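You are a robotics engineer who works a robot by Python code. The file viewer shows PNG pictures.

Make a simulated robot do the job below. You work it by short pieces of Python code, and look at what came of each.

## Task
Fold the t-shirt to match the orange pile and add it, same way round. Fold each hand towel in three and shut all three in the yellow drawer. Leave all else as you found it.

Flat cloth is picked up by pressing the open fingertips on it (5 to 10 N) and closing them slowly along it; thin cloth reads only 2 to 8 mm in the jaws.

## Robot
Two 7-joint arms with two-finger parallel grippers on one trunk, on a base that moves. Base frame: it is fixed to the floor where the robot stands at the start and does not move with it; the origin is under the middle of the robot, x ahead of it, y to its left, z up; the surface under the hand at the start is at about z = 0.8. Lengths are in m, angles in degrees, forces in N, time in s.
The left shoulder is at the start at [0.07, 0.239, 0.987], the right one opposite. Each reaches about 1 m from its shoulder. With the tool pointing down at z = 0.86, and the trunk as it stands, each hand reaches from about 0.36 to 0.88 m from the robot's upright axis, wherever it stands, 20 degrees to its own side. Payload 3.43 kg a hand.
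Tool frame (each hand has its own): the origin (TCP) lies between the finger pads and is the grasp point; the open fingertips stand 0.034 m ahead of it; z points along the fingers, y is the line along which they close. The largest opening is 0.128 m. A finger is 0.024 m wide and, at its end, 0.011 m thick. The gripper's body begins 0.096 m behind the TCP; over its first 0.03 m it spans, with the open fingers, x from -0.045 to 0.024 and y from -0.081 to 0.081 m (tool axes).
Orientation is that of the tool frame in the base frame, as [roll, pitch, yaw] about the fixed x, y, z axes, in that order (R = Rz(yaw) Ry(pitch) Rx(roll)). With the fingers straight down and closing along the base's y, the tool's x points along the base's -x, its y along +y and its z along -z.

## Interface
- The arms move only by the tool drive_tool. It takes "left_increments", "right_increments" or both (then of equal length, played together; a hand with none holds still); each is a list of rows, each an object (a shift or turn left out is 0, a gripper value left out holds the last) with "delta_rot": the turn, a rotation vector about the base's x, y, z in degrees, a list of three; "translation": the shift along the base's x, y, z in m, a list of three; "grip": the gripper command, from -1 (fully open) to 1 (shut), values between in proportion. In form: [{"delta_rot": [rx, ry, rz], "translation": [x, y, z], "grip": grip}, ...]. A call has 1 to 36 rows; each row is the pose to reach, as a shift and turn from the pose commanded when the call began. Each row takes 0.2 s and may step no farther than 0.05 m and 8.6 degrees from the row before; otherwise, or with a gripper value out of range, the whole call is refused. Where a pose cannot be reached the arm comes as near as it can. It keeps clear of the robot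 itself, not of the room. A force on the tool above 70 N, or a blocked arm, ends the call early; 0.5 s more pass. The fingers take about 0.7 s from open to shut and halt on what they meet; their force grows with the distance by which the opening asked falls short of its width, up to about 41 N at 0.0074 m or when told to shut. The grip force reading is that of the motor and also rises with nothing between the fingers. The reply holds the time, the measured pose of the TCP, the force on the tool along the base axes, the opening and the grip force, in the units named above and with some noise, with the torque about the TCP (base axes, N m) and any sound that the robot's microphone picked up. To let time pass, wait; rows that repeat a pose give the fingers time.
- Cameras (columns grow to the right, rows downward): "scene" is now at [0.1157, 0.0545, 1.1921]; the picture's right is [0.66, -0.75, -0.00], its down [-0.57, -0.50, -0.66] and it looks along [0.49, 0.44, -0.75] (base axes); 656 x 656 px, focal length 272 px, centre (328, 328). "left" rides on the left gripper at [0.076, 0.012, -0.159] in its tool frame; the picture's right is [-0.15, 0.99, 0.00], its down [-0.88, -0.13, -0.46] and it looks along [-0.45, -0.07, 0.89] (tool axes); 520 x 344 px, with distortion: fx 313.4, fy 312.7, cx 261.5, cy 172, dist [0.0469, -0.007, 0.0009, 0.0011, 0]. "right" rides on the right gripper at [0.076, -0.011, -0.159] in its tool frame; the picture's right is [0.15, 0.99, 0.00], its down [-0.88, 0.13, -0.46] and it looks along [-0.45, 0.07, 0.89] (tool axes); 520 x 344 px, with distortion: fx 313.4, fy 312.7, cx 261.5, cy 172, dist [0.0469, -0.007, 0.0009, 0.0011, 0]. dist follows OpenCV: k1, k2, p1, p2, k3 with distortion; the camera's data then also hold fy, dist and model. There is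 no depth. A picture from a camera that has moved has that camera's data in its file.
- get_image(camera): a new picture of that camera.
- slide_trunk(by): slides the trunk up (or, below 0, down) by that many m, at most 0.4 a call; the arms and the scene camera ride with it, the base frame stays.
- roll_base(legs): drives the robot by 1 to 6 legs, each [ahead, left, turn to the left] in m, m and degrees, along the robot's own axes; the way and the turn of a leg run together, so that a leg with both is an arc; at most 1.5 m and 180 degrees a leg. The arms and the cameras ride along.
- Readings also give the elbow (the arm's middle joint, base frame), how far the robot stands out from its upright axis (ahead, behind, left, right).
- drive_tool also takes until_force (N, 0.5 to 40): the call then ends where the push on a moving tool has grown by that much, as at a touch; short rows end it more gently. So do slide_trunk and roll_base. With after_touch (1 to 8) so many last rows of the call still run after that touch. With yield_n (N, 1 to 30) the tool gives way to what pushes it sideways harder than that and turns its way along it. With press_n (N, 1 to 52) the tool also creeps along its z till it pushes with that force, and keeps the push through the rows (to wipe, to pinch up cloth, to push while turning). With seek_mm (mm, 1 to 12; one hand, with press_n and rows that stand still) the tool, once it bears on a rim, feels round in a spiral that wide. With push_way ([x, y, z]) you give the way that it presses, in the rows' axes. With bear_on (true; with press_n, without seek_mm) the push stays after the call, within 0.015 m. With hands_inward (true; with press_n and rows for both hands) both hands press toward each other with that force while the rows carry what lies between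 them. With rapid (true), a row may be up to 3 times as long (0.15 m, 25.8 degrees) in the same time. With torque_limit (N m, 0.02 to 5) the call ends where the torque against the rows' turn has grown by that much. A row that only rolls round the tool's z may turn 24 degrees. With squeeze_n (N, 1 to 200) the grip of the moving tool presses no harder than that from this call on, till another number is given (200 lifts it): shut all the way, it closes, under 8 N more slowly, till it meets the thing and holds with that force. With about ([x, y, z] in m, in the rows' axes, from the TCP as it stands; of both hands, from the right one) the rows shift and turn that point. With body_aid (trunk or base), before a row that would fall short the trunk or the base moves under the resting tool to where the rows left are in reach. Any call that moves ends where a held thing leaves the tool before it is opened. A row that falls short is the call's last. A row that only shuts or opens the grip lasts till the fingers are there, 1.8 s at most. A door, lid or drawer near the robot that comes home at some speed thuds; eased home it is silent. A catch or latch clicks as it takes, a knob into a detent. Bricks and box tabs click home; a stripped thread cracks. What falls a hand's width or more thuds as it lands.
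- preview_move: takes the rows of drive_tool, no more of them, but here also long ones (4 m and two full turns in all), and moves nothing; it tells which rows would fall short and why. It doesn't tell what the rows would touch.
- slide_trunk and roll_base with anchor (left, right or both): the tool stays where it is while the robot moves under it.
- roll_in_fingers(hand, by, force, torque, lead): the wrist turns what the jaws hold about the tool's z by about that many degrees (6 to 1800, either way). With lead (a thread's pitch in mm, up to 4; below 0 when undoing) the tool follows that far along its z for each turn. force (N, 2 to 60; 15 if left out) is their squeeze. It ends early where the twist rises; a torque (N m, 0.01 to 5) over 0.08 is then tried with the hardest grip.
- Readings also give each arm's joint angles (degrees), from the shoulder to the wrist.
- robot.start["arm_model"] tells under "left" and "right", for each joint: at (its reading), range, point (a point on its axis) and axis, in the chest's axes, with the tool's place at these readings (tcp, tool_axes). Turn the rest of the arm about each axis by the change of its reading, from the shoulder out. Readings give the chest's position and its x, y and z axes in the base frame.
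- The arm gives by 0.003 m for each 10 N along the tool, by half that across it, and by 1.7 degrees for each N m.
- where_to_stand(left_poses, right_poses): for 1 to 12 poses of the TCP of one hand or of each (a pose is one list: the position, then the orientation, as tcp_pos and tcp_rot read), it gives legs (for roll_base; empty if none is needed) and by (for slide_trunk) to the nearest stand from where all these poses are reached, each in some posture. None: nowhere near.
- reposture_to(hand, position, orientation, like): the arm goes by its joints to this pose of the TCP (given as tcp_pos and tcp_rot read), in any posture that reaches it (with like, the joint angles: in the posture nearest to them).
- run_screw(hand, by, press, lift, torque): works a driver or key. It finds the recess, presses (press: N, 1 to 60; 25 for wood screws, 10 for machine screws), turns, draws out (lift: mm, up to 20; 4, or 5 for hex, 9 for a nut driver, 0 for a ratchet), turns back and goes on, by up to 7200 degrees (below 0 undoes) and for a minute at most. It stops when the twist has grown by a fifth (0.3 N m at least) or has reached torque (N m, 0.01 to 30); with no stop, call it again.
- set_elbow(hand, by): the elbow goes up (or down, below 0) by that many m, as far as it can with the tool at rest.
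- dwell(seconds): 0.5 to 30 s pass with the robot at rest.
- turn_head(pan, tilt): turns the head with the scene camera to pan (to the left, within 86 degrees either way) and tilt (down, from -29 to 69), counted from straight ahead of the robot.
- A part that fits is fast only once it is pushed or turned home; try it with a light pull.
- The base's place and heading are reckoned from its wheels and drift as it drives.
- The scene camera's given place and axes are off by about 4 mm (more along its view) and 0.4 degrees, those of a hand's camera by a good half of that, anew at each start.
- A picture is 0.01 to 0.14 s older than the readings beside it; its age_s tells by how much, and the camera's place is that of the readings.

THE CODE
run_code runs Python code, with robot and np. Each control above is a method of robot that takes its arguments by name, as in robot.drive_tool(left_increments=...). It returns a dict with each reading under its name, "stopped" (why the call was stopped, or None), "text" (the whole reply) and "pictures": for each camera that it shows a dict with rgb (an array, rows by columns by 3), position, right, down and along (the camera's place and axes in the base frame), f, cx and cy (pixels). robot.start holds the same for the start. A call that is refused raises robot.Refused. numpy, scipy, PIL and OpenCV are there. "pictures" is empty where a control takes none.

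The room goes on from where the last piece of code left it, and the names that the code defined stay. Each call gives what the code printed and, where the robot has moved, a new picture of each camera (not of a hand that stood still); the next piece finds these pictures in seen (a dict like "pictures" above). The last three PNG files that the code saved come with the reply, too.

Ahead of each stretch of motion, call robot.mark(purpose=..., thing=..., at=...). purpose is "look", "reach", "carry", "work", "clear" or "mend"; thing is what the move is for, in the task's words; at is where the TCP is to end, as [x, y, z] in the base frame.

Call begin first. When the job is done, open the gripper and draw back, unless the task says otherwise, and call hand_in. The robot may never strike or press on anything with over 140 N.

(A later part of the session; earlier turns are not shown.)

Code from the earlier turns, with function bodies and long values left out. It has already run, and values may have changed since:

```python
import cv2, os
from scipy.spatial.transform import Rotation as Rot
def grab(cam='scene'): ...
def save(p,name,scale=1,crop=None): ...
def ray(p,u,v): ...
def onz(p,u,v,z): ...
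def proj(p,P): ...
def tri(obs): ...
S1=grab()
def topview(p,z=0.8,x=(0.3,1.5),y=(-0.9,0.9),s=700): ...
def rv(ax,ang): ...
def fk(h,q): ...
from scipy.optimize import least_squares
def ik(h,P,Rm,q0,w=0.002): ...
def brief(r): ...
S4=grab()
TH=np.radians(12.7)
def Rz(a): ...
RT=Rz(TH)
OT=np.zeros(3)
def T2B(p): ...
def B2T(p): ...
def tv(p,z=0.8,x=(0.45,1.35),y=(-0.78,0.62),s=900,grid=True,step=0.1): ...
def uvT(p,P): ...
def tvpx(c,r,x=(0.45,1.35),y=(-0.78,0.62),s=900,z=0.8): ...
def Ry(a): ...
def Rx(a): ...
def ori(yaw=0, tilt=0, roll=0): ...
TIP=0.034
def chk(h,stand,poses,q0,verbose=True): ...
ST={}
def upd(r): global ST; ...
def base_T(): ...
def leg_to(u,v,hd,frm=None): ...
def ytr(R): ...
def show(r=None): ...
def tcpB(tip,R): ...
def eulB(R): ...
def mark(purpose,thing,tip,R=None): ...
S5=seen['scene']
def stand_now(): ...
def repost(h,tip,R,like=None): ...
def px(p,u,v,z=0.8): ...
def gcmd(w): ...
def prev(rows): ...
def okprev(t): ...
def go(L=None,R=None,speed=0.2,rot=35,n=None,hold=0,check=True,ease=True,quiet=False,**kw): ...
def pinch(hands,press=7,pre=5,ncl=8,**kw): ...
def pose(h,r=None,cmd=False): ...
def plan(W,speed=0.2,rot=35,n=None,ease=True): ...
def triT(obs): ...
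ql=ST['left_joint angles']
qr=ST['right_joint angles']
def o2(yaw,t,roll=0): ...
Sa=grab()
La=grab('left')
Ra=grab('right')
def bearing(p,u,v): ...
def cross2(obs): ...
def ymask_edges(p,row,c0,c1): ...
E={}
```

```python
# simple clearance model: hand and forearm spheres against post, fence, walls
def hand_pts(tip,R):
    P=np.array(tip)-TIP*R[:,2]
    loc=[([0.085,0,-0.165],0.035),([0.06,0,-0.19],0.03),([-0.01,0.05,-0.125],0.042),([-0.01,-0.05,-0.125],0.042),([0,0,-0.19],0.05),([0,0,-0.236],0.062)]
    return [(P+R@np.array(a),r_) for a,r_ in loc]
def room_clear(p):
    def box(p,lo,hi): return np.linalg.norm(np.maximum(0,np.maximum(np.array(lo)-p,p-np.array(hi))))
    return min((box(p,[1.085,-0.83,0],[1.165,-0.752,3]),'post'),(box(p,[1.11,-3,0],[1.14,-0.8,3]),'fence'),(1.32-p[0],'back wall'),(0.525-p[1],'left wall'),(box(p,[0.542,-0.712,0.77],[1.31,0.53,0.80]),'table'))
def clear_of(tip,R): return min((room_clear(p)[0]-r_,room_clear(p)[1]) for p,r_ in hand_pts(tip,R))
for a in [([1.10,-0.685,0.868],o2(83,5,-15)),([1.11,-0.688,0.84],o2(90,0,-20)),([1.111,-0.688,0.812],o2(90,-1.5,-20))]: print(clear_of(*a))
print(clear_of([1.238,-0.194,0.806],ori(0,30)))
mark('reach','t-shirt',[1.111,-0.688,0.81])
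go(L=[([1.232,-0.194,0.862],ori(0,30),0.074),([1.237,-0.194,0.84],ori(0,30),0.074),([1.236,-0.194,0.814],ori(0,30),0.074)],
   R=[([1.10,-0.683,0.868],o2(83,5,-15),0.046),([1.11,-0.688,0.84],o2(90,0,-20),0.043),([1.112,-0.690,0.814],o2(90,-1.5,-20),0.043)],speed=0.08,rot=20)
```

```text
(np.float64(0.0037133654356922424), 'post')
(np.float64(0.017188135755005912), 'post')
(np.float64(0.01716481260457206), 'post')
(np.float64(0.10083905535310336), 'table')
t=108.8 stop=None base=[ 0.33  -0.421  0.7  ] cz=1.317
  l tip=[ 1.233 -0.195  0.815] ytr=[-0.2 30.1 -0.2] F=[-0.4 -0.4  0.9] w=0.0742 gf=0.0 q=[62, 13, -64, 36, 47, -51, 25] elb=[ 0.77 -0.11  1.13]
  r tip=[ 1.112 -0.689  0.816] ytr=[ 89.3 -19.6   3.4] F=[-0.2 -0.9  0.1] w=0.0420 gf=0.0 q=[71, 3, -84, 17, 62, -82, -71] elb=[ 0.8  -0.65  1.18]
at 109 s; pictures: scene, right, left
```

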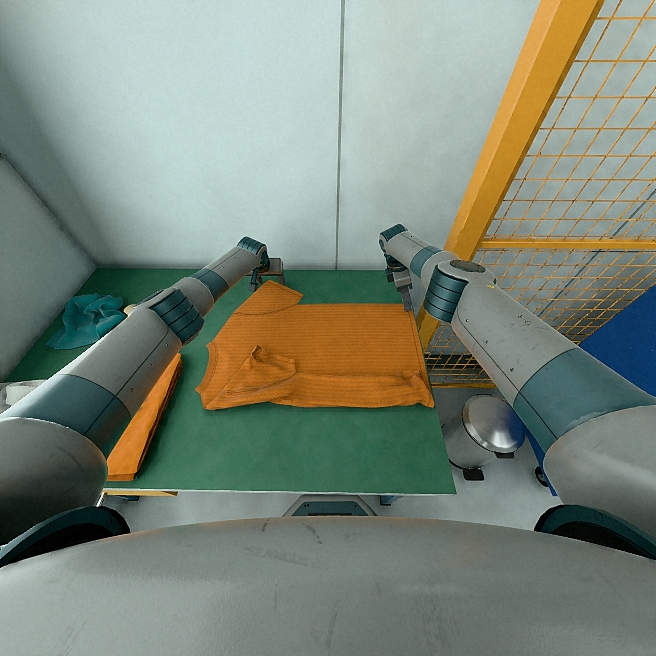

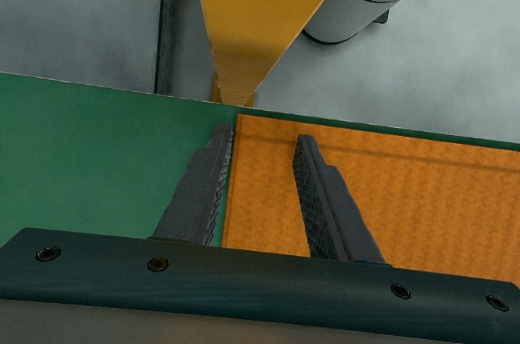

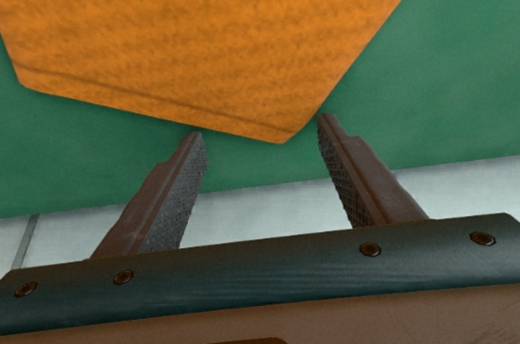

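```python
print(px(seen['right'],238,115,0.802),px(seen['left'],286,144,0.802))
def pinch(hands,press=7,pre=5,ncl=8,shift={},turn={},**kw):
    rows={}
    for h in hands:
        g0=gcmd(ST[h+'_width']);t0,R0=pose(h);R1=turn.get(h,R0);sh=np.array(shift.get(h,[0,0,0]),float)
        d0=tcpB(t0,R1)-tcpB(t0,R0);dr=[float(a) for a in Rot.from_matrix(RT@R1@R0.T@RT.T).as_rotvec(degrees=True)]
        L=[{'translation':[float(a) for a in d0],'delta_rot':dr} for _ in range(pre)]
        for i in range(ncl+2):
            f=min(1,(i+1)/ncl);fs=min(1,max(0,(i+0.7)/ncl))
            L.append({'translation':[float(a) for a in d0+RT@sh*fs],'delta_rot':dr,'grip':float(min(1,g0+(1-g0)*f))})
        rows[h+'_increments']=L
    r=upd(robot.drive_tool(**rows,press_n=press,**kw));show();return r
pinch(['left','right'],press=8,pre=6,ncl=10,shift={'right':[-0.017,0,0]},turn={'right':o2(90,-1,-19.6)})
```

```text
[ 1.1282 -0.7065  0.802 ] [ 1.2539 -0.1792  0.802 ]
t=112.8 stop=None base=[ 0.33  -0.421  0.7  ] cz=1.317
  l tip=[ 1.241 -0.193  0.807] ytr=[ 0.2 30.5  0.3] F=[-1.7  3.4  7.5] w=0.0038 gf=40.7 q=[64, 9, -63, 26, 48, -47, 20] elb=[ 0.78 -0.14  1.14]
  r tip=[ 1.093 -0.694  0.806] ytr=[ 89.9 -19.7   0.4] F=[ 4.2 -0.4  9.2] w=0.0026 gf=12.5 q=[68, 14, -85, 41, 59, -84, -58] elb=[ 0.79 -0.73  1.16]
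at 113 s; pictures: scene, right, left
```

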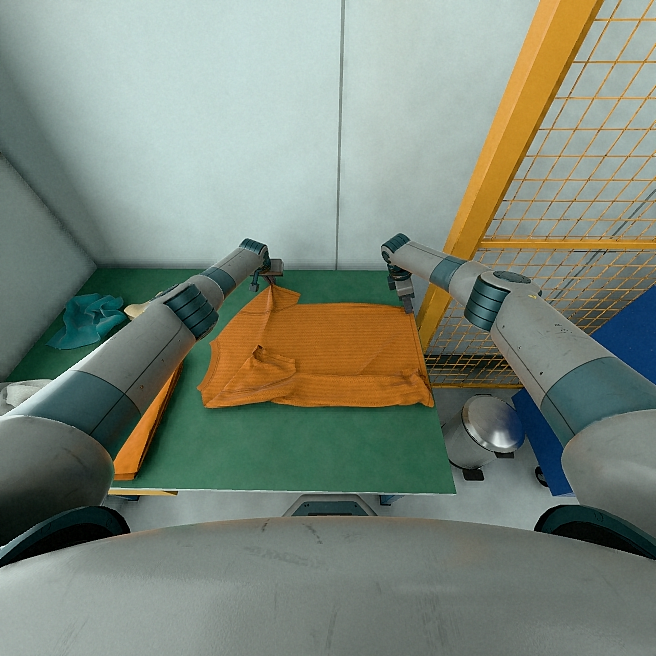

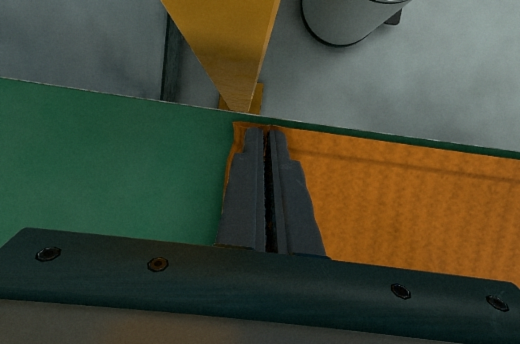

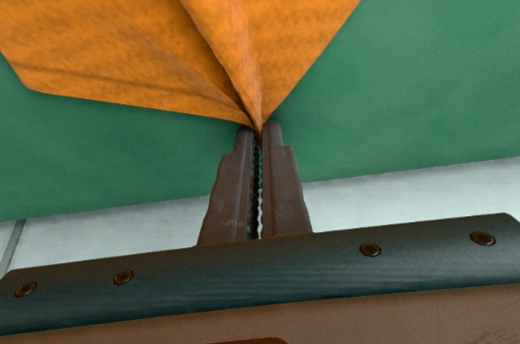

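```python
Ra=grab('right');save(Ra,'a.png',5,(190,90,370,260))
save(grab(),'b.png',6,(330,270,450,370))
g=robot.get_image(camera='right');print(g['text'],g['taken'])
```

```text
taken
at 113 s; pictures: a.png, b.png
```

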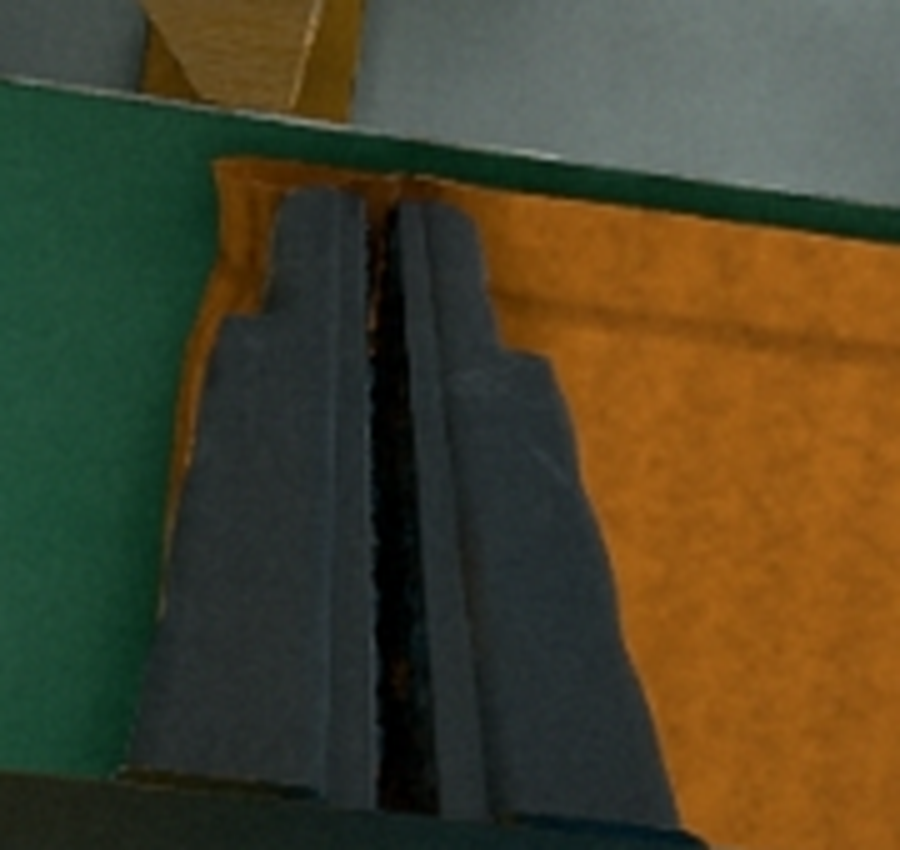

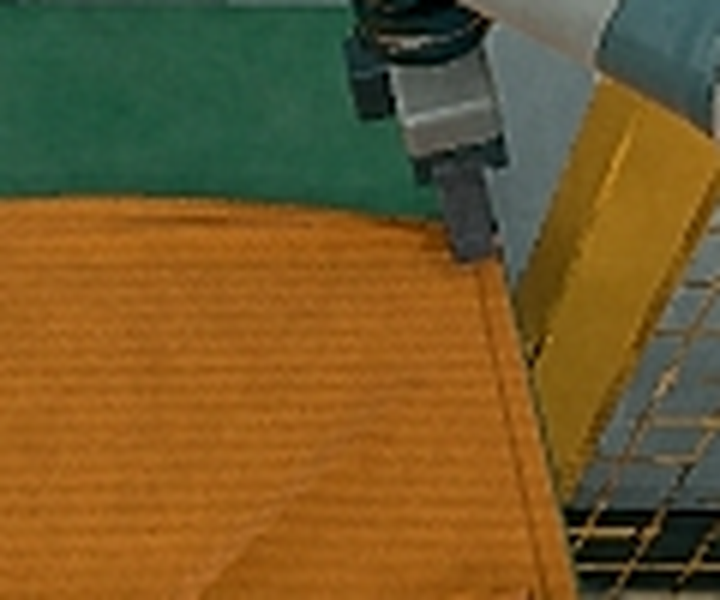

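```python
mark('work','t-shirt',[0.85,-0.195,0.83])
go(L=[([1.185,-0.194,0.895],ori(0,33)),([1.04,-0.196,0.955],ori(0,40)),([0.905,-0.197,0.90],ori(0,47)),([0.85,-0.197,0.832],ori(0,50))],
   R=[([1.078,-0.692,0.835],o2(90,8,-18)),([1.035,-0.691,0.856],o2(90,20,-12)),([0.995,-0.69,0.842],o2(90,32,-5)),([0.974,-0.69,0.82],o2(90,40,0))],speed=0.13)
Sa=grab()
save(tv(Sa,x=(0.6,1.3),y=(-0.78,0.1),s=1400,step=0.05),'a.png')
```

```text
t=118.5 stop=None base=[ 0.33  -0.421  0.7  ] cz=1.317
  l tip=[ 0.848 -0.199  0.83 ] ytr=[-0.4 49.9 -0.1] F=[-0.4 -0.2  1.5] w=0.0038 gf=41.3 q=[24, 48, -72, 129, -12, -76, 80] elb=[0.52 0.12 1.04]
  r tip=[ 0.971 -0.692  0.818] ytr=[ 90.3   0.1 -39.5] F=[ 0.3  0.4 -1.8] w=0.0026 gf=12.2 q=[49, 51, -83, 111, 17, -62, -12] elb=[ 0.63 -0.97  1.12]
at 119 s; pictures: scene, right, left, a.png
```

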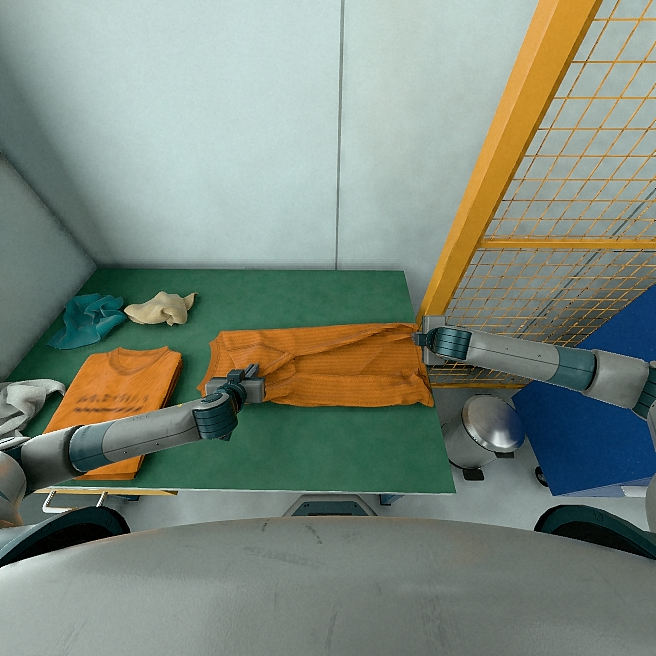

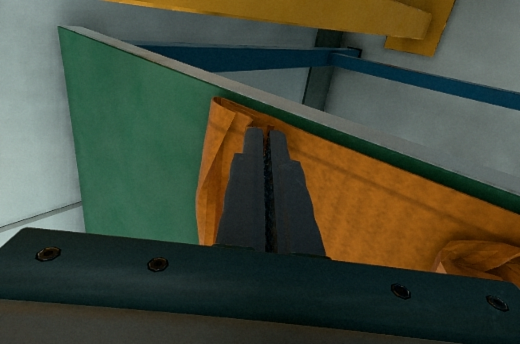

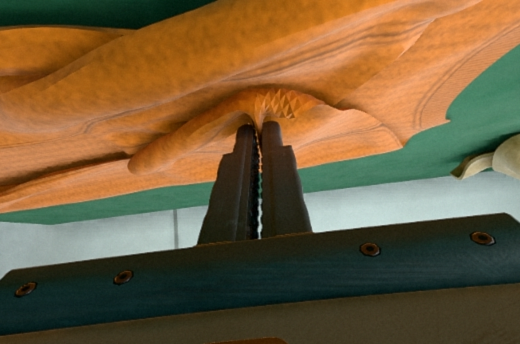

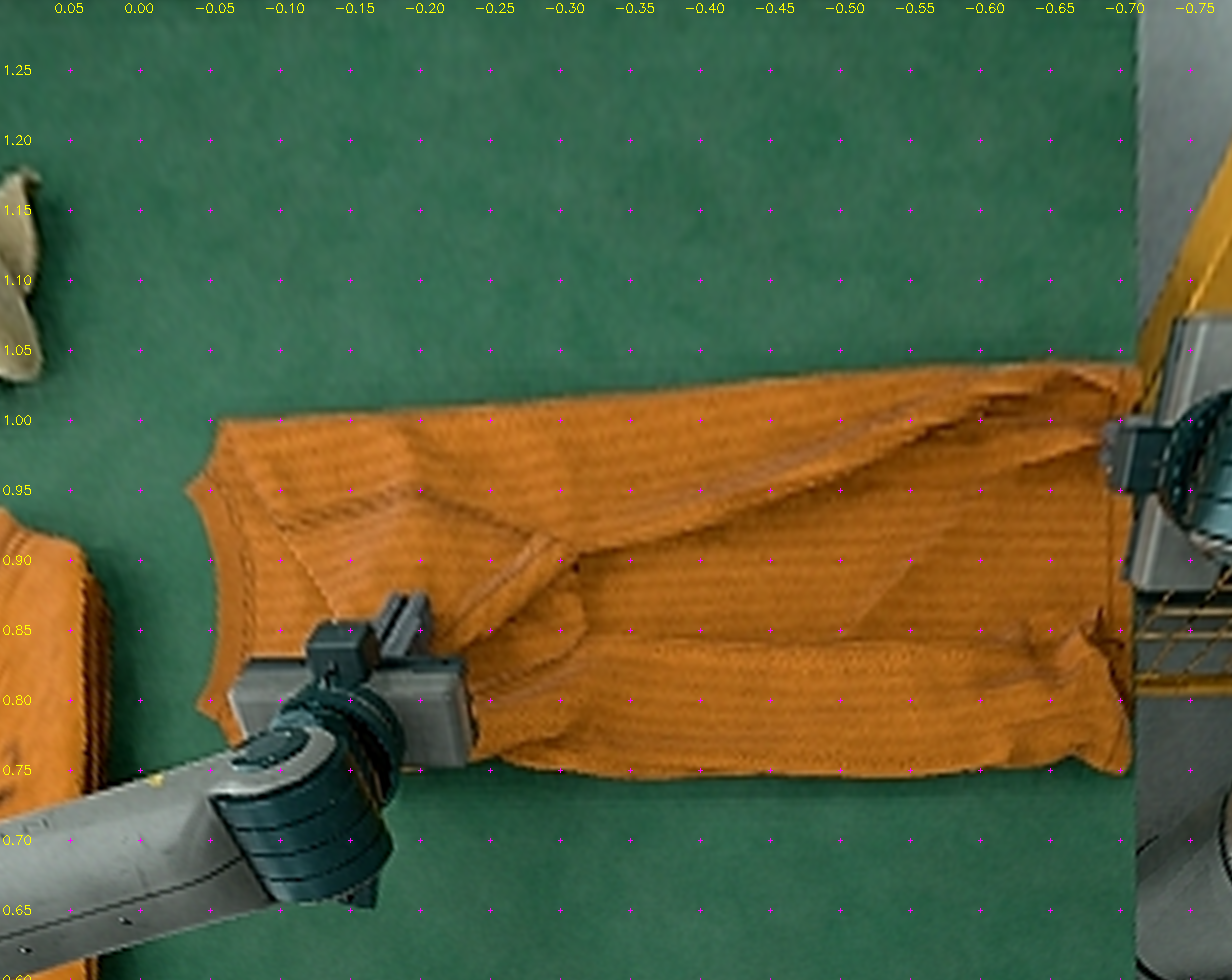

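```python
mark('work','t-shirt',[0.945,-0.69,0.818])
go(R=[([0.945,-0.692,0.818],o2(90,42,0))],speed=0.05,quiet=True)
mark('clear','t-shirt',[0.90,-0.68,0.90])
go(L=[(None,None,0.04),([0.825,-0.199,0.86],ori(0,46)),([0.80,-0.23,0.94],ori(0,30))],
   R=[(None,o2(90,42,0),0.025),([0.925,-0.692,0.85],o2(90,36,0)),([0.90,-0.69,0.92],o2(90,15,0))],speed=0.12)
Sa=grab()
save(tv(Sa,x=(0.6,1.2),y=(-0.78,0.1),s=1400,step=0.05,z=0.81),'a.png')
```

```text
t=122.3 stop=None base=[ 0.33  -0.421  0.7  ] cz=1.317
  l tip=[ 0.801 -0.23   0.94 ] ytr=[ 0.  29.9  0.3] F=[-0.3  0.1  0.4] w=0.0397 gf=0.1 q=[41, 43, -64, 144, 28, -106, 77] elb=[0.62 0.09 1.07]
  r tip=[ 0.9  -0.69  0.92] ytr=[ 90.1  -0.1 -15. ] F=[-0.3 -0.  -1.3] w=0.0255 gf=0.0 q=[64, 53, -79, 119, 58, -82, -24] elb=[ 0.66 -0.98  1.2 ]
at 122 s; pictures: scene, right, left, a.png
```

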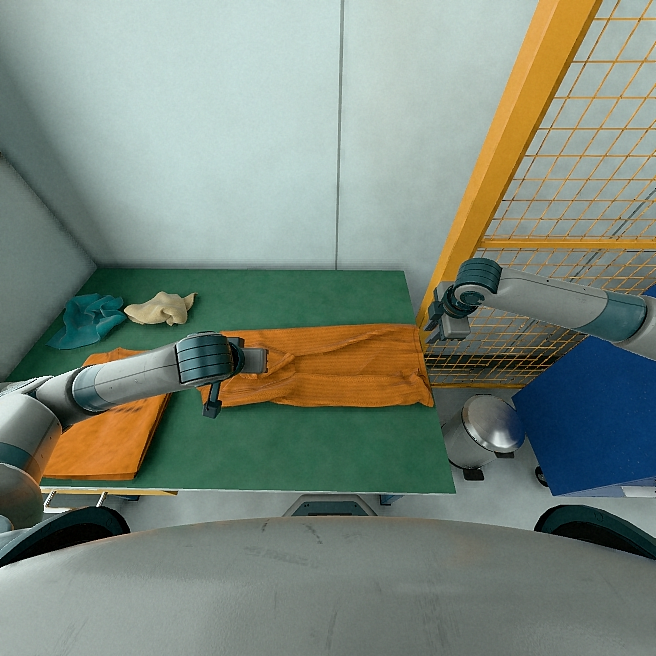

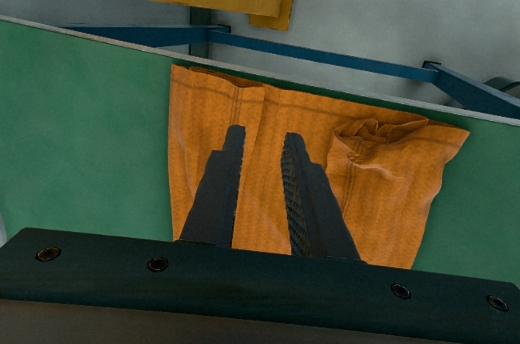

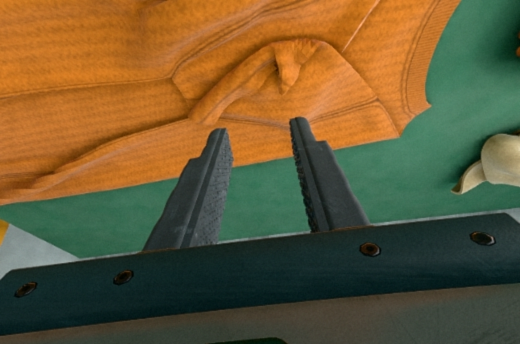

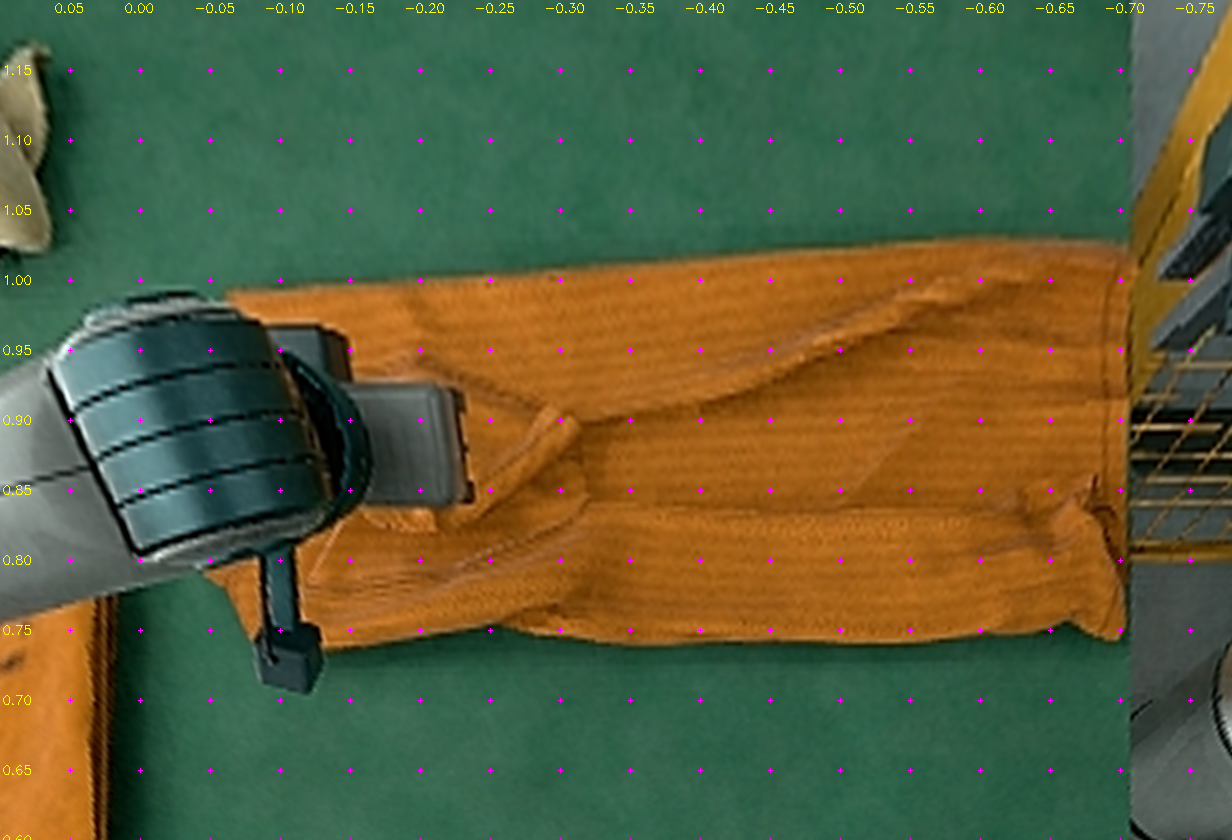

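```python
Ra=seen['right'];La=seen['left']
save(tv(Ra,z=0.808,x=(0.70,1.08),y=(-0.74,-0.50),s=2500,step=0.02),'a.png')
save(tv(La,z=0.81,x=(0.70,1.05),y=(-0.40,0.02),s=2500,step=0.05),'b.png')
def segd(a,b,c,d):
    s=np.linspace(0,1,12)[:,None];A=a+(b-a)*s;B=c+(d-c)*s
    return np.min(np.linalg.norm(A[:,None]-B[None],axis=2))
def links(h,q,stand):
    u,v,hd,cz=stand;Rc=Rz(np.radians(hd));p,R,pts,_=fk(h,q);W=lambda x:Rc@x+[u,v,cz]
    return [(W(pts[1]),W(pts[3]),0.062),(W(pts[3]),W(pts[5]),0.055),(W(pts[5]),W(p-0.15*R[:,2]),0.055),(W(p+R@[0,0.055,-0.12]),W(p+R@[0,-0.055,-0.12]),0.04),(W(p+R@[0.085,0,-0.165]),W(p+R@[0.06,0,-0.19]),0.03),(W(p-0.1*R[:,2]),W(p+0.03*R[:,2]),0.025)]
def both(stand,PL,PR,ql=None,qr=None):
    ql=ST['left_joint angles'] if ql is None else ql;qr=ST['right_joint angles'] if qr is None else qr
    a=chk('left',stand,PL,ql,False);b=chk('right',stand,PR,qr,False)
    for i,(x,y) in enumerate(zip(a,b)):
        A=links('left',x[0],stand);B=links('right',y[0],stand)
        sc=min(segd(p[0],p[1],q[0],q[1])-p[2]-q[2] for p in A for q in B)
        rc=min((room_clear(p[0]+(p[1]-p[0])*s)[0]-p[2],room_clear(p[0]+(p[1]-p[0])*s)[1]) for p in A[:-1]+B[:-1] for s in np.linspace(0,1,6))
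        print(' L',np.round(x[0]).astype(int),'e%.3f'%x[1],'| R',np.round(y[0]).astype(int),'e%.3f'%y[1],'| self %.3f room %.3f %s'%(sc,*rc))
    return a[-1][0],b[-1][0]
for hd,cz in ((-30,1.317),(-30,1.24),(-38,1.24)):
    print(hd,cz)
    q=both((0.30,-0.42,hd,cz),[([1.0,-0.685,0.88],o2(-90,0)),([1.0,-0.685,0.805],o2(-90,-4)),([0.99,-0.5,1.02],o2(-90,0,-10))],[([0.77,-0.685,0.88],o2(90,4)),([0.77,-0.685,0.805],o2(90,4,15)),([0.78,-0.5,1.02],o2(90,0,-10))],[70,15,-60,50,60,-90,-60])
    both((0.30,-0.19,hd,cz),[([0.98,-0.27,1.02],o2(-90,0,-10)),([0.97,-0.15,0.83],o2(-90,0,-45))],[([0.77,-0.27,1.02],o2(90,0,-10)),([0.76,-0.15,0.83],o2(90,0,-45))],*q)
```

```text
-30 1.317
 L [ 63  12 -59  57  55 -95 -23] e0.000 | R [ 67  17 -86 101  65 -89 -37] e0.000 | self 0.051 room 0.033 post
 L [ 61   7 -59  42  55 -87 -32] e0.000 | R [ 58  22 -83  92  69 -74 -51] e0.000 | self 0.068 room 0.030 post
 L [  58   42  -46   98   72 -104  -16] e0.000 | R [  80  -12  -85   92   77 -107  -18] e0.000 | self 0.020 room 0.235 back wall
 L [  58   42  -46  100   72 -104  -15] e0.000 | R [  80  -11  -85   94   78 -107  -17] e0.000 | self 0.020 room 0.245 back wall
 L [  6  48  -8  93  86 -66 -60] e0.000 | R [  45  -21  -95   82   28 -113  -27] e0.064 | self 0.093 room 0.081 table
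-30 1.24
 L [  67   13  -57   63   57 -102  -21] e0.000 | R [ 73  17 -83 105  71 -94 -35] e0.000 | self 0.051 room 0.033 post
 L [ 64  11 -58  52  57 -95 -27] e0.000 | R [ 63  23 -80  99  74 -80 -47] e0.000 | self 0.068 room 0.030 post
 L [  65   41  -43   98   76 -111  -14] e0.000 | R [  88  -12  -81   92   85 -109  -17] e0.000 | self 0.020 room 0.235 back wall
 L [  64   41  -43  100   76 -112  -12] e0.000 | R [  88  -12  -81   94   86 -109  -16] e0.000 | self 0.020 room 0.245 back wall
 L [  7  45   3 101  82 -79 -53] e0.000 | R [  60  -21  -95   89   49 -113  -17] e0.072 | self 0.094 room 0.081 table
-38 1.24
 L [  64   25  -54   73   59 -104  -16] e0.000 | R [ 73   8 -83  98  71 -94 -40] e0.000 | self 0.051 room 0.033 post
 L [ 60  23 -54  64  59 -98 -21] e0.000 | R [ 64  13 -80  92  74 -81 -52] e0.000 | self 0.068 room 0.030 post
 L [  60   53  -39  104   80 -110  -11] e0.000 | R [  87  -21  -81   85   83 -109  -24] e0.000 | self 0.020 room 0.235 back wall
 L [  60   53  -39  106   81 -110   -9] e0.000 | R [  87  -20  -80   88   83 -110  -22] e0.000 | self 0.020 room 0.245 back wall
 L [ -5  41  23 104  80 -85 -54] e0.000 | R [  49  -21  -93   94   30 -113  -30] e0.090 | self 0.107 room 0.062 table
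at 122 s; pictures: a.png, b.png
```

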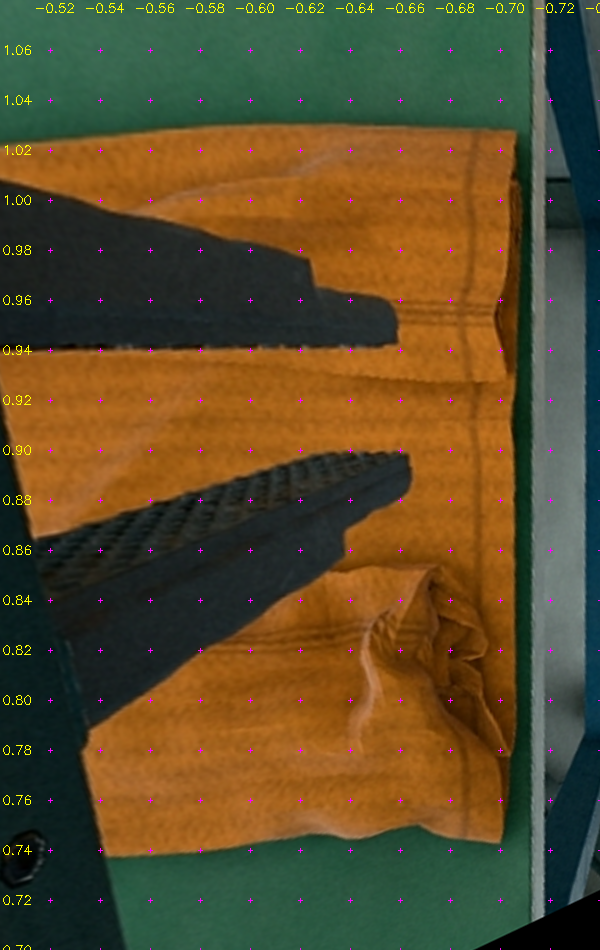

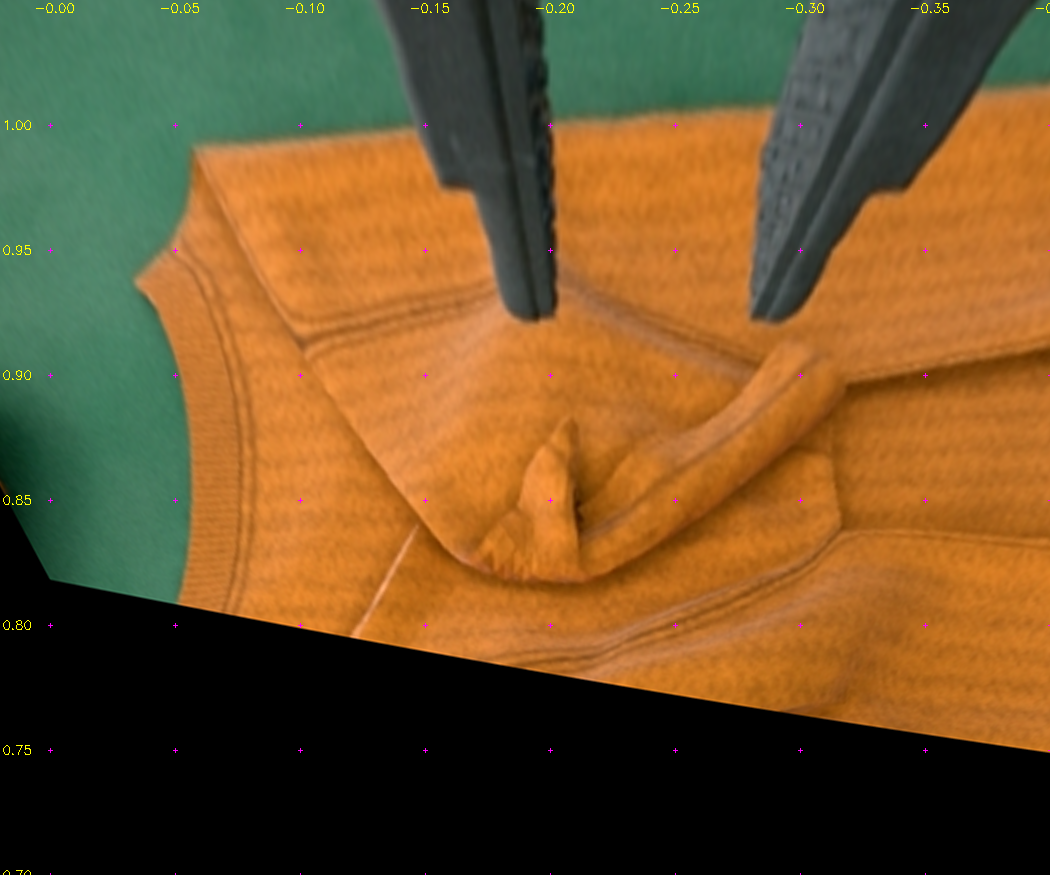

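```python
for hd,cz,v0,v1 in ((-20,1.25,-0.44,-0.10),(-15,1.22,-0.45,-0.10),(-22,1.28,-0.43,-0.08)):
    print(hd,cz)
    q=both((0.31,v0,hd,cz),[([1.005,-0.685,0.88],o2(-90,0)),([1.005,-0.685,0.805],o2(-90,-4)),([0.995,-0.59,0.98],o2(-90,0,-5))],[([0.765,-0.685,0.88],o2(90,4)),([0.765,-0.685,0.805],o2(90,4,10)),([0.765,-0.59,0.98],o2(90,4,-5))],[70,15,-60,50,60,-90,-60])
    both((0.31,v1,hd,cz),[([0.99,-0.59+v1-v0,0.98],o2(-90,0,-5)),([0.975,-0.15,0.83],o2(-90,0,-40))],[([0.76,-0.59+v1-v0,0.98],o2(90,4,-5)),([0.755,-0.15,0.83],o2(90,4,-40))],*q)
```

```text
-20 1.25
 L [ 70   1 -61  52  56 -98 -27] e0.000 | R [ 70  28 -82 116  70 -94 -25] e0.000 | self 0.061 room 0.032 post
 L [ 67  -3 -61  38  56 -91 -35] e0.000 | R [ 62  33 -82 111  68 -81 -34] e0.000 | self 0.074 room 0.029 post
 L [  69   17  -53   79   65 -110  -19] e0.000 | R [  81   13  -81  115   81 -104  -10] e0.000 | self 0.051 room 0.139 post
 L [  69   17  -53   80   65 -110  -18] e0.000 | R [  81   13  -81  116   81 -104   -9] e0.000 | self 0.051 room 0.235 back wall
 L [ 33  37 -31  95  73 -75 -41] e0.000 | R [  75  -21 -111   84   72 -113   -2] e0.002 | self 0.041 room 0.098 table
-15 1.22
 L [ 73  -5 -61  47  57 -99 -30] e0.000 | R [ 72  33 -80 121  74 -96 -19] e0.000 | self 0.061 room 0.032 post
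 L [ 71 -10 -62  32  57 -92 -38] e0.000 | R [ 63  38 -80 117  69 -82 -28] e0.000 | self 0.074 room 0.029 post
 L [  73   11  -54   75   65 -111  -22] e0.000 | R [  85   17  -80  118   85 -105   -5] e0.000 | self 0.051 room 0.139 post
 L [  73   11  -54   76   65 -111  -21] e0.000 | R [  85   17  -80  119   86 -105   -4] e0.000 | self 0.051 room 0.235 back wall
 L [ 38  31 -33  93  73 -80 -41] e0.000 | R [  80  -17 -110   89   79 -113    3] e0.000 | self 0.041 room 0.082 table
-22 1.28
 L [ 68   2 -61  51  55 -96 -27] e0.000 | R [ 68  27 -84 113  67 -92 -28] e0.000 | self 0.061 room 0.032 post
 L [ 66  -3 -61  34  56 -88 -36] e0.000 | R [ 60  31 -83 107  66 -78 -37] e0.000 | self 0.074 room 0.029 post
 L [  67   19  -54   80   63 -107  -19] e0.000 | R [  78   12  -83  114   77 -103  -13] e0.000 | self 0.051 room 0.139 post
 L [  66   19  -53   81   63 -108  -18] e0.000 | R [  78   12  -83  115   77 -103  -12] e0.000 | self 0.051 room 0.235 back wall
 L [ 31  37 -33  93  72 -70 -42] e0.000 | R [  71  -21 -112   82   67 -113   -5] e0.000 | self 0.041 room 0.098 table
at 122 s; pictures: none, as the robot has not moved
```

```python
def safe(W,margin=0.015):
    from scipy.spatial.transform import Slerp
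    worst=(9,'')
    for h,wps in W.items():
        t0,R0=pose(h)
        for wp in wps:
            t1=t0 if wp[0] is None else np.array(wp[0],float);R1=R0 if wp[1] is None else wp[1]
            sl=Slerp([0,1],Rot.from_matrix(np.array([R0,R1])))
            for s in np.linspace(0.2,1,5):
                worst=min(worst,clear_of(t0+(t1-t0)*s,sl(s).as_matrix()))
            t0,R0=t1,R1
    if worst[0]<margin: raise RuntimeError('too near %s: %.3f'%(worst[1],worst[0]))
_go=go
def go(L=None,R=None,margin=0.015,**kw):
    safe({h:w for h,w in (('left',L),('right',R)) if w},margin)
    return _go(L=L,R=R,**kw)
mark('reach','t-shirt',[1.005,-0.685,0.87])
r=upd(robot.roll_base(legs=[leg_to(0.31,-0.44,-20)]));show()
r=upd(robot.slide_trunk(by=-0.05))
go(L=[([0.96,-0.52,0.90],o2(-55,12),0.05),([1.004,-0.683,0.865],o2(-90,-2),0.052)],R=[([0.755,-0.80,0.875],o2(80,8),0.045),([0.762,-0.684,0.865],o2(90,4,5),0.052)],speed=0.17,rot=35)
La=grab('left');Ra=grab('right')
save(tv(La,z=0.808,x=(0.9,1.1),y=(-0.76,-0.56),s=3000,step=0.02),'a.png')
save(tv(Ra,z=0.808,x=(0.68,0.88),y=(-0.76,-0.56),s=3000,step=0.02),'b.png')
```

```text
t=124.3 stop=None base=[  0.306  -0.441 -21.   ] cz=1.317
  l tip=[ 0.818 -0.439  0.94 ] ytr=[-21.6  29.8   0. ] F=[-1.  -0.1  0.5] w=0.0397 gf=0.0 q=[41, 43, -64, 144, 29, -106, 77] elb=[ 0.77 -0.08  1.07]
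  r tip=[ 0.741 -0.903  0.919] ytr=[ 68.5  -0.1 -15. ] F=[ 0.1  0.3 -0.5] w=0.0255 gf=0.0 q=[64, 53, -79, 119, 58, -82, -24] elb=[ 0.41 -1.09  1.2 ]
t=128.9 stop=None base=[  0.306  -0.441 -21.   ] cz=1.267
  l tip=[ 1.004 -0.684  0.864] ytr=[-89.9   0.1  -2.1] F=[-0.1 -0.1  0.7] w=0.0528 gf=0.0 q=[71, 4, -70, 52, 66, -93, -25] elb=[ 0.84 -0.39  1.14]
  r tip=[ 0.762 -0.684  0.864] ytr=[89.4  5.1 -4. ] F=[-0.1 -0.9 -0.4] w=0.0516 gf=0.1 q=[66, 29, -81, 115, 68, -89, -28] elb=[ 0.55 -0.99  1.11]
at 129 s; pictures: scene, right, left, a.png, b.png
```

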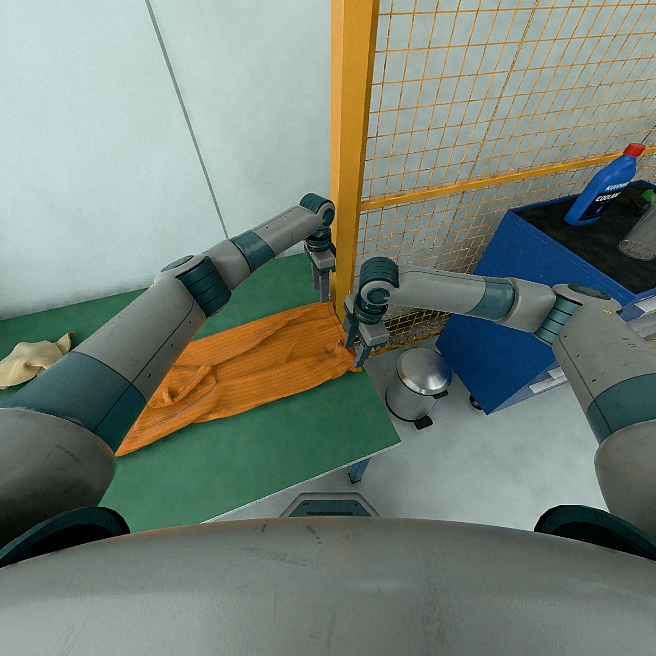

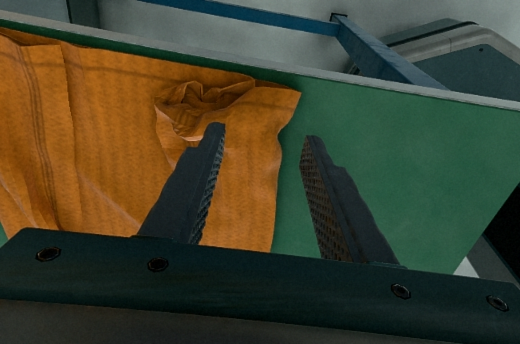

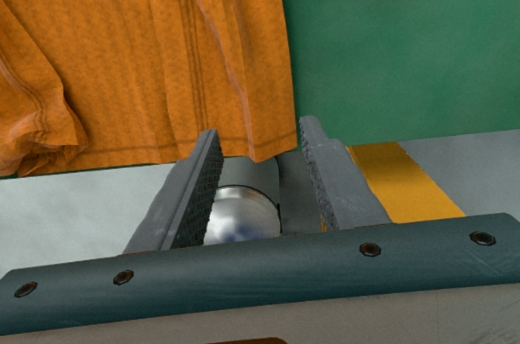

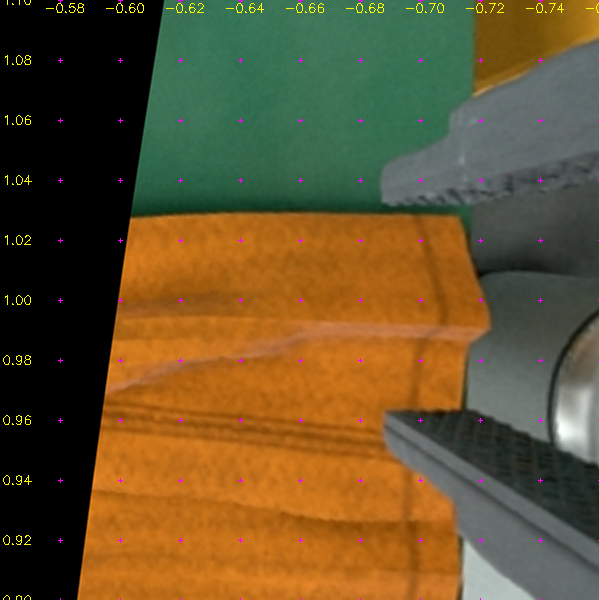

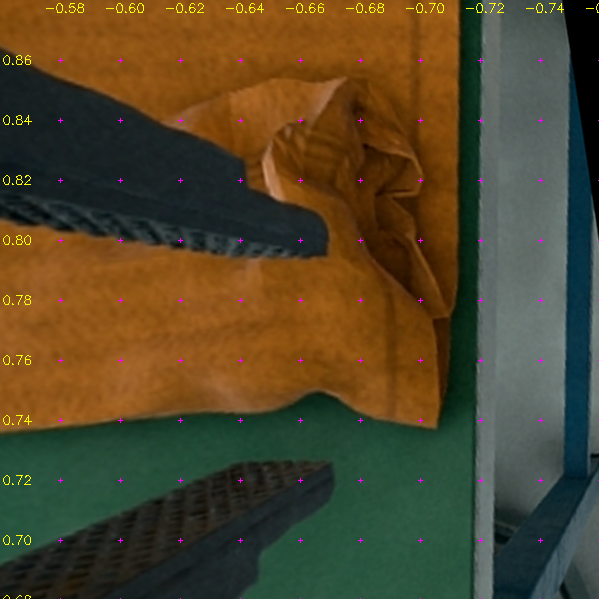

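```python
def pinch(hands,press=7,pre=5,ncl=8,shift={},turn={},**kw):
    rows={}
    for h in hands:
        w0=ST[h+'_width'];t0,R0=pose(h);R1=turn.get(h,R0);sh=np.array(shift.get(h,[0,0,0]),float)
        d0=tcpB(t0,R1)-tcpB(t0,R0);dr=[float(a) for a in Rot.from_matrix(RT@R1@R0.T@RT.T).as_rotvec(degrees=True)]
        L=[{'translation':[float(a) for a in d0],'delta_rot':dr} for _ in range(pre)]
        ws=list(np.linspace(w0,0.013,ncl)[1:])+[0,0,0]
        for i,w in enumerate(ws):
            fs=min(1,(i+0.7)/ncl)
            L.append({'translation':[float(a) for a in d0+RT@sh*fs],'delta_rot':dr,'grip':gcmd(w)})
        rows[h+'_increments']=L
    r=upd(robot.drive_tool(**rows,press_n=press,**kw));show();return r
mark('reach','t-shirt',[1.0,-0.69,0.805])
go(L=[([1.001,-0.691,0.84],o2(-90,-5),0.072),([1.001,-0.691,0.815],o2(-90,-5.5),0.072)],R=[([0.768,-0.688,0.84],o2(90,6,5),0.074),([0.768,-0.688,0.815],o2(90,6,5),0.074)],speed=0.08,margin=0.008)
pinch(['left','right'],press=8,pre=5,ncl=11,shift={'left':[-0.015,0,0],'right':[0.015,0,0]})
```

```text
t=131.4 stop=None base=[  0.306  -0.441 -21.   ] cz=1.267
  l tip=[ 1.001 -0.689  0.815] ytr=[-89.9  -0.3  -5.3] F=[-0.3 -0.1  0.3] w=0.0719 gf=0.0 q=[69, 0, -70, 40, 66, -89, -32] elb=[ 0.82 -0.42  1.12]
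  r tip=[ 0.768 -0.687  0.815] ytr=[89.5  4.9 -6. ] F=[-0.5 -0.3 -0.3] w=0.0745 gf=0.0 q=[62, 30, -84, 112, 62, -85, -30] elb=[ 0.54 -0.99  1.09]
t=135.7 stop=None base=[  0.306  -0.441 -21.   ] cz=1.267
  l tip=[ 0.985 -0.69   0.804] ytr=[-90.1   0.3  -5.2] F=[ 1.9 -0.4  8.6] w=0.0061 gf=12.1 q=[67, 1, -70, 45, 65, -89, -29] elb=[ 0.82 -0.41  1.11]
  r tip=[ 0.783 -0.686  0.805] ytr=[89.7  5.1 -6. ] F=[-3.3  0.5  7.4] w=0.0041 gf=40.7 q=[62, 28, -84, 108, 62, -83, -32] elb=[ 0.55 -0.98  1.08]
at 136 s; pictures: scene, right, left
```

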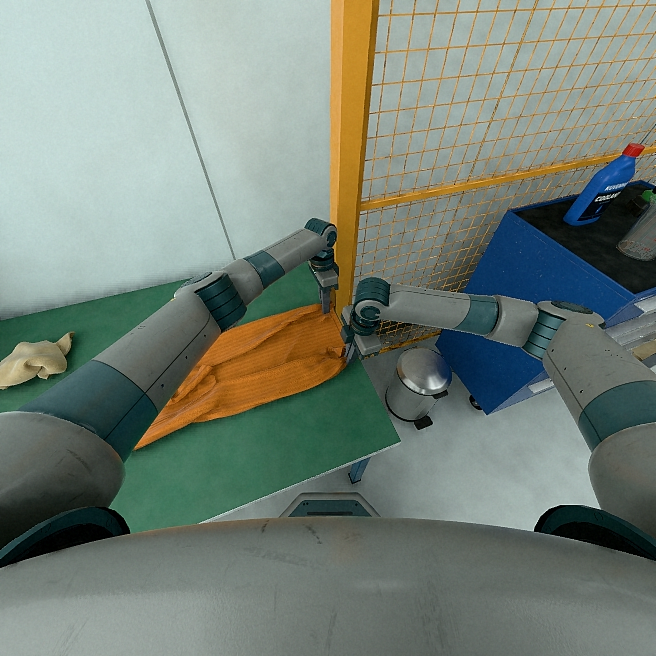

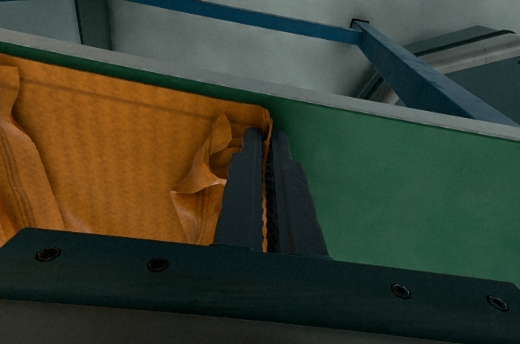

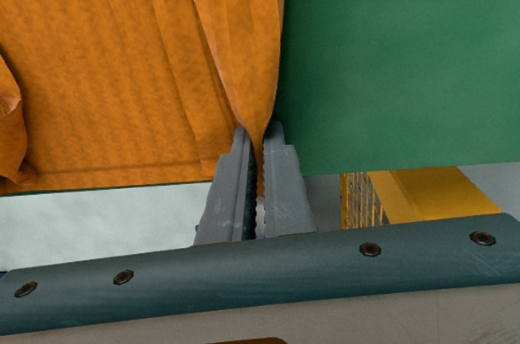

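```python
mark('work','t-shirt',[0.97,-0.17,0.84])
go(L=[([0.986,-0.675,0.87],o2(-90,-4)),([0.986,-0.64,0.93],o2(-90,-2,-2)),([0.986,-0.59,0.975],o2(-90,0,-5))],
   R=[([0.782,-0.673,0.87],o2(90,5,3)),([0.781,-0.64,0.93],o2(90,4,0)),([0.78,-0.59,0.975],o2(90,3,-5))],speed=0.14,margin=0.005)
u,v,hd=base_T()
r=upd(robot.roll_base(legs=[leg_to(u-0.008,-0.11,hd)]));show();print(ST['stands out'])
r=upd(robot.turn_head(pan=10,tilt=56))
```

```text
t=138.7 stop=None base=[  0.306  -0.441 -21.   ] cz=1.268
  l tip=[ 0.985 -0.589  0.974] ytr=[-89.9   4.8  -0.5] F=[-1.3 -0.5 -0.3] w=0.0046 gf=40.9 q=[73, 22, -64, 84, 73, -102, -14] elb=[ 0.87 -0.26  1.16]
  r tip=[ 0.78  -0.59   0.974] ytr=[90.3 -5.1 -2.9] F=[ 0.8 -0.3 -0.2] w=0.0041 gf=40.8 q=[83, 11, -86, 111, 80, -99, -12] elb=[ 0.66 -0.89  1.22]
t=141.0 stop=None base=[  0.29  -0.12 -21.1 ] cz=1.268
  l tip=[ 0.971 -0.272  0.973] ytr=[-90.2   4.7  -0.5] F=[-1.6 -0.3 -0.3] w=0.0046 gf=41.0 q=[73, 22, -64, 83, 72, -102, -14] elb=[0.86 0.06 1.16]
  r tip=[ 0.766 -0.271  0.973] ytr=[89.9 -4.9 -2.8] F=[ 1.   0.4 -0.3] w=0.0041 gf=40.9 q=[83, 11, -86, 111, 80, -99, -12] elb=[ 0.65 -0.57  1.22]
[0.76, 0.3, 0.46, 0.35]
at 143 s; pictures: scene, right, left
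```

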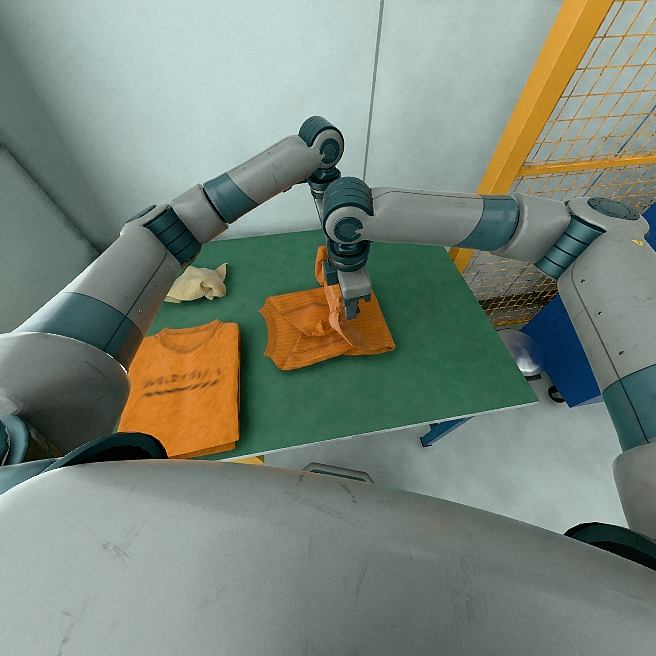

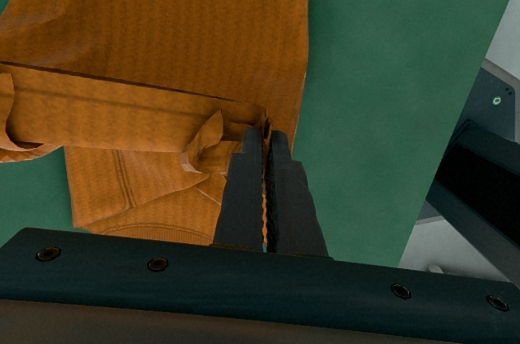

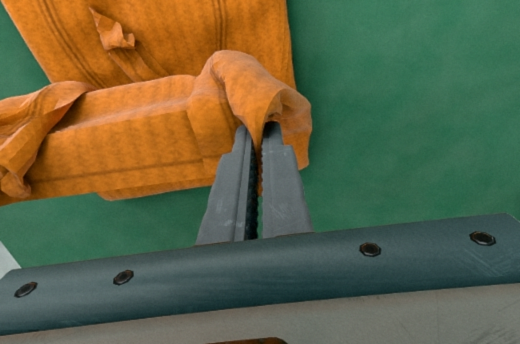

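```python
def green(im):
    a=im.astype(float);return (a[...,1]-a[...,0])/(a.sum(-1)+30)*3
def edges_T(p):
    x=(0.48,1.37);y=(-0.78,0.60);s=1000
    g=cv2.GaussianBlur(green(tv(p,x=x,y=y,s=s,grid=False)),(0,0),1.0)
    out={'front':[],'back':[],'right':[]}
    def find(prof,c0,sign):
        pr=prof[c0-32:c0+33][::sign]   # inside -> outside
        if len(pr)<65: return None
        i=np.median(pr[:6]);o=np.median(pr[-6:])
        if i<0.3 or o>0.22 or o<-1.2: return None
        k=np.argmax(pr<(i+max(o,0.08))/2)
        return c0+sign*(k-32-0.5)
    for v in np.arange(-0.68,0.5,0.01):
        c=int((y[1]-v)*s)
        k=find(g[:,c],int((x[1]-0.542)*s),1)
        if k: out['front'].append((x[1]-k/s,v))
        k=find(g[:,c],int((x[1]-1.308)*s),-1)
        if k: out['back'].append((x[1]-k/s,v))
    for u in np.arange(0.57,1.29,0.01):
        k=find(g[int((x[1]-u)*s)],int((y[1]+0.709)*s),1)
        if k: out['right'].append((u,y[1]-k/s))
    return {k:np.array(v).reshape(-1,2) for k,v in out.items()}
REF=dict(front=0.543,back=1.308,right=-0.709)
def register(p,apply=True,use=('front','back','right')):
    global TH,RT,OT
    E=edges_T(p);c=np.array([0.9,-0.2])
    def f(x):
        r_=[]
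        for k in use:
            if len(E[k])==0: continue
            P=(E[k]-c)@Rz(x[2])[:2,:2].T+c+x[:2];r_+=list(P[:,1 if k=='right' else 0]-REF[k])
        return np.r_[r_,x*0.05]
    s=least_squares(f,np.zeros(3),loss='cauchy',f_scale=0.003);x=s.x
    print('register',{k:len(v) for k,v in E.items()},'du,dv %.4f %.4f dth %.2f'%(x[0],x[1],np.degrees(x[2])),'res %.4f'%np.median(np.abs(s.fun)))
    if apply:
        cB=T2B([c[0],c[1],0]);TH=TH-x[2];RT=Rz(TH);OT=cB-RT@np.array([c[0]+x[0],c[1]+x[1],0])
register(S5,False);register(S4,False)
Sa=grab();register(Sa)
show()
save(tv(Sa,x=(0.5,1.35),y=(-0.78,0.35),s=1100,step=0.05,z=0.805),'a.png')
```

```text
register {'front': 69, 'back': 91, 'right': 22} du,dv 0.0006 0.0009 dth -0.09 res 0.0007
register {'front': 69, 'back': 91, 'right': 16} du,dv 0.0002 -0.0030 dth -0.02 res 0.0011
register {'front': 63, 'back': 48, 'right': 56} du,dv -0.0038 0.0069 dth 0.96 res 0.0010
t=142.6 stop=None base=[  0.285  -0.123 -20.141] cz=1.268
  l tip=[ 0.968 -0.261  0.974] ytr=[-89.3   4.8  -0.5] F=[-1.4 -0.2 -0.1] w=0.0046 gf=40.5 q=[73, 22, -64, 84, 72, -102, -14] elb=[0.85 0.07 1.16]
  r tip=[ 0.763 -0.264  0.974] ytr=[91.  -5.1 -2.9] F=[ 0.5 -0.2 -0.6] w=0.0041 gf=40.8 q=[83, 11, -86, 111, 80, -99, -12] elb=[ 0.65 -0.56  1.22]
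at 143 s; pictures: a.png
```

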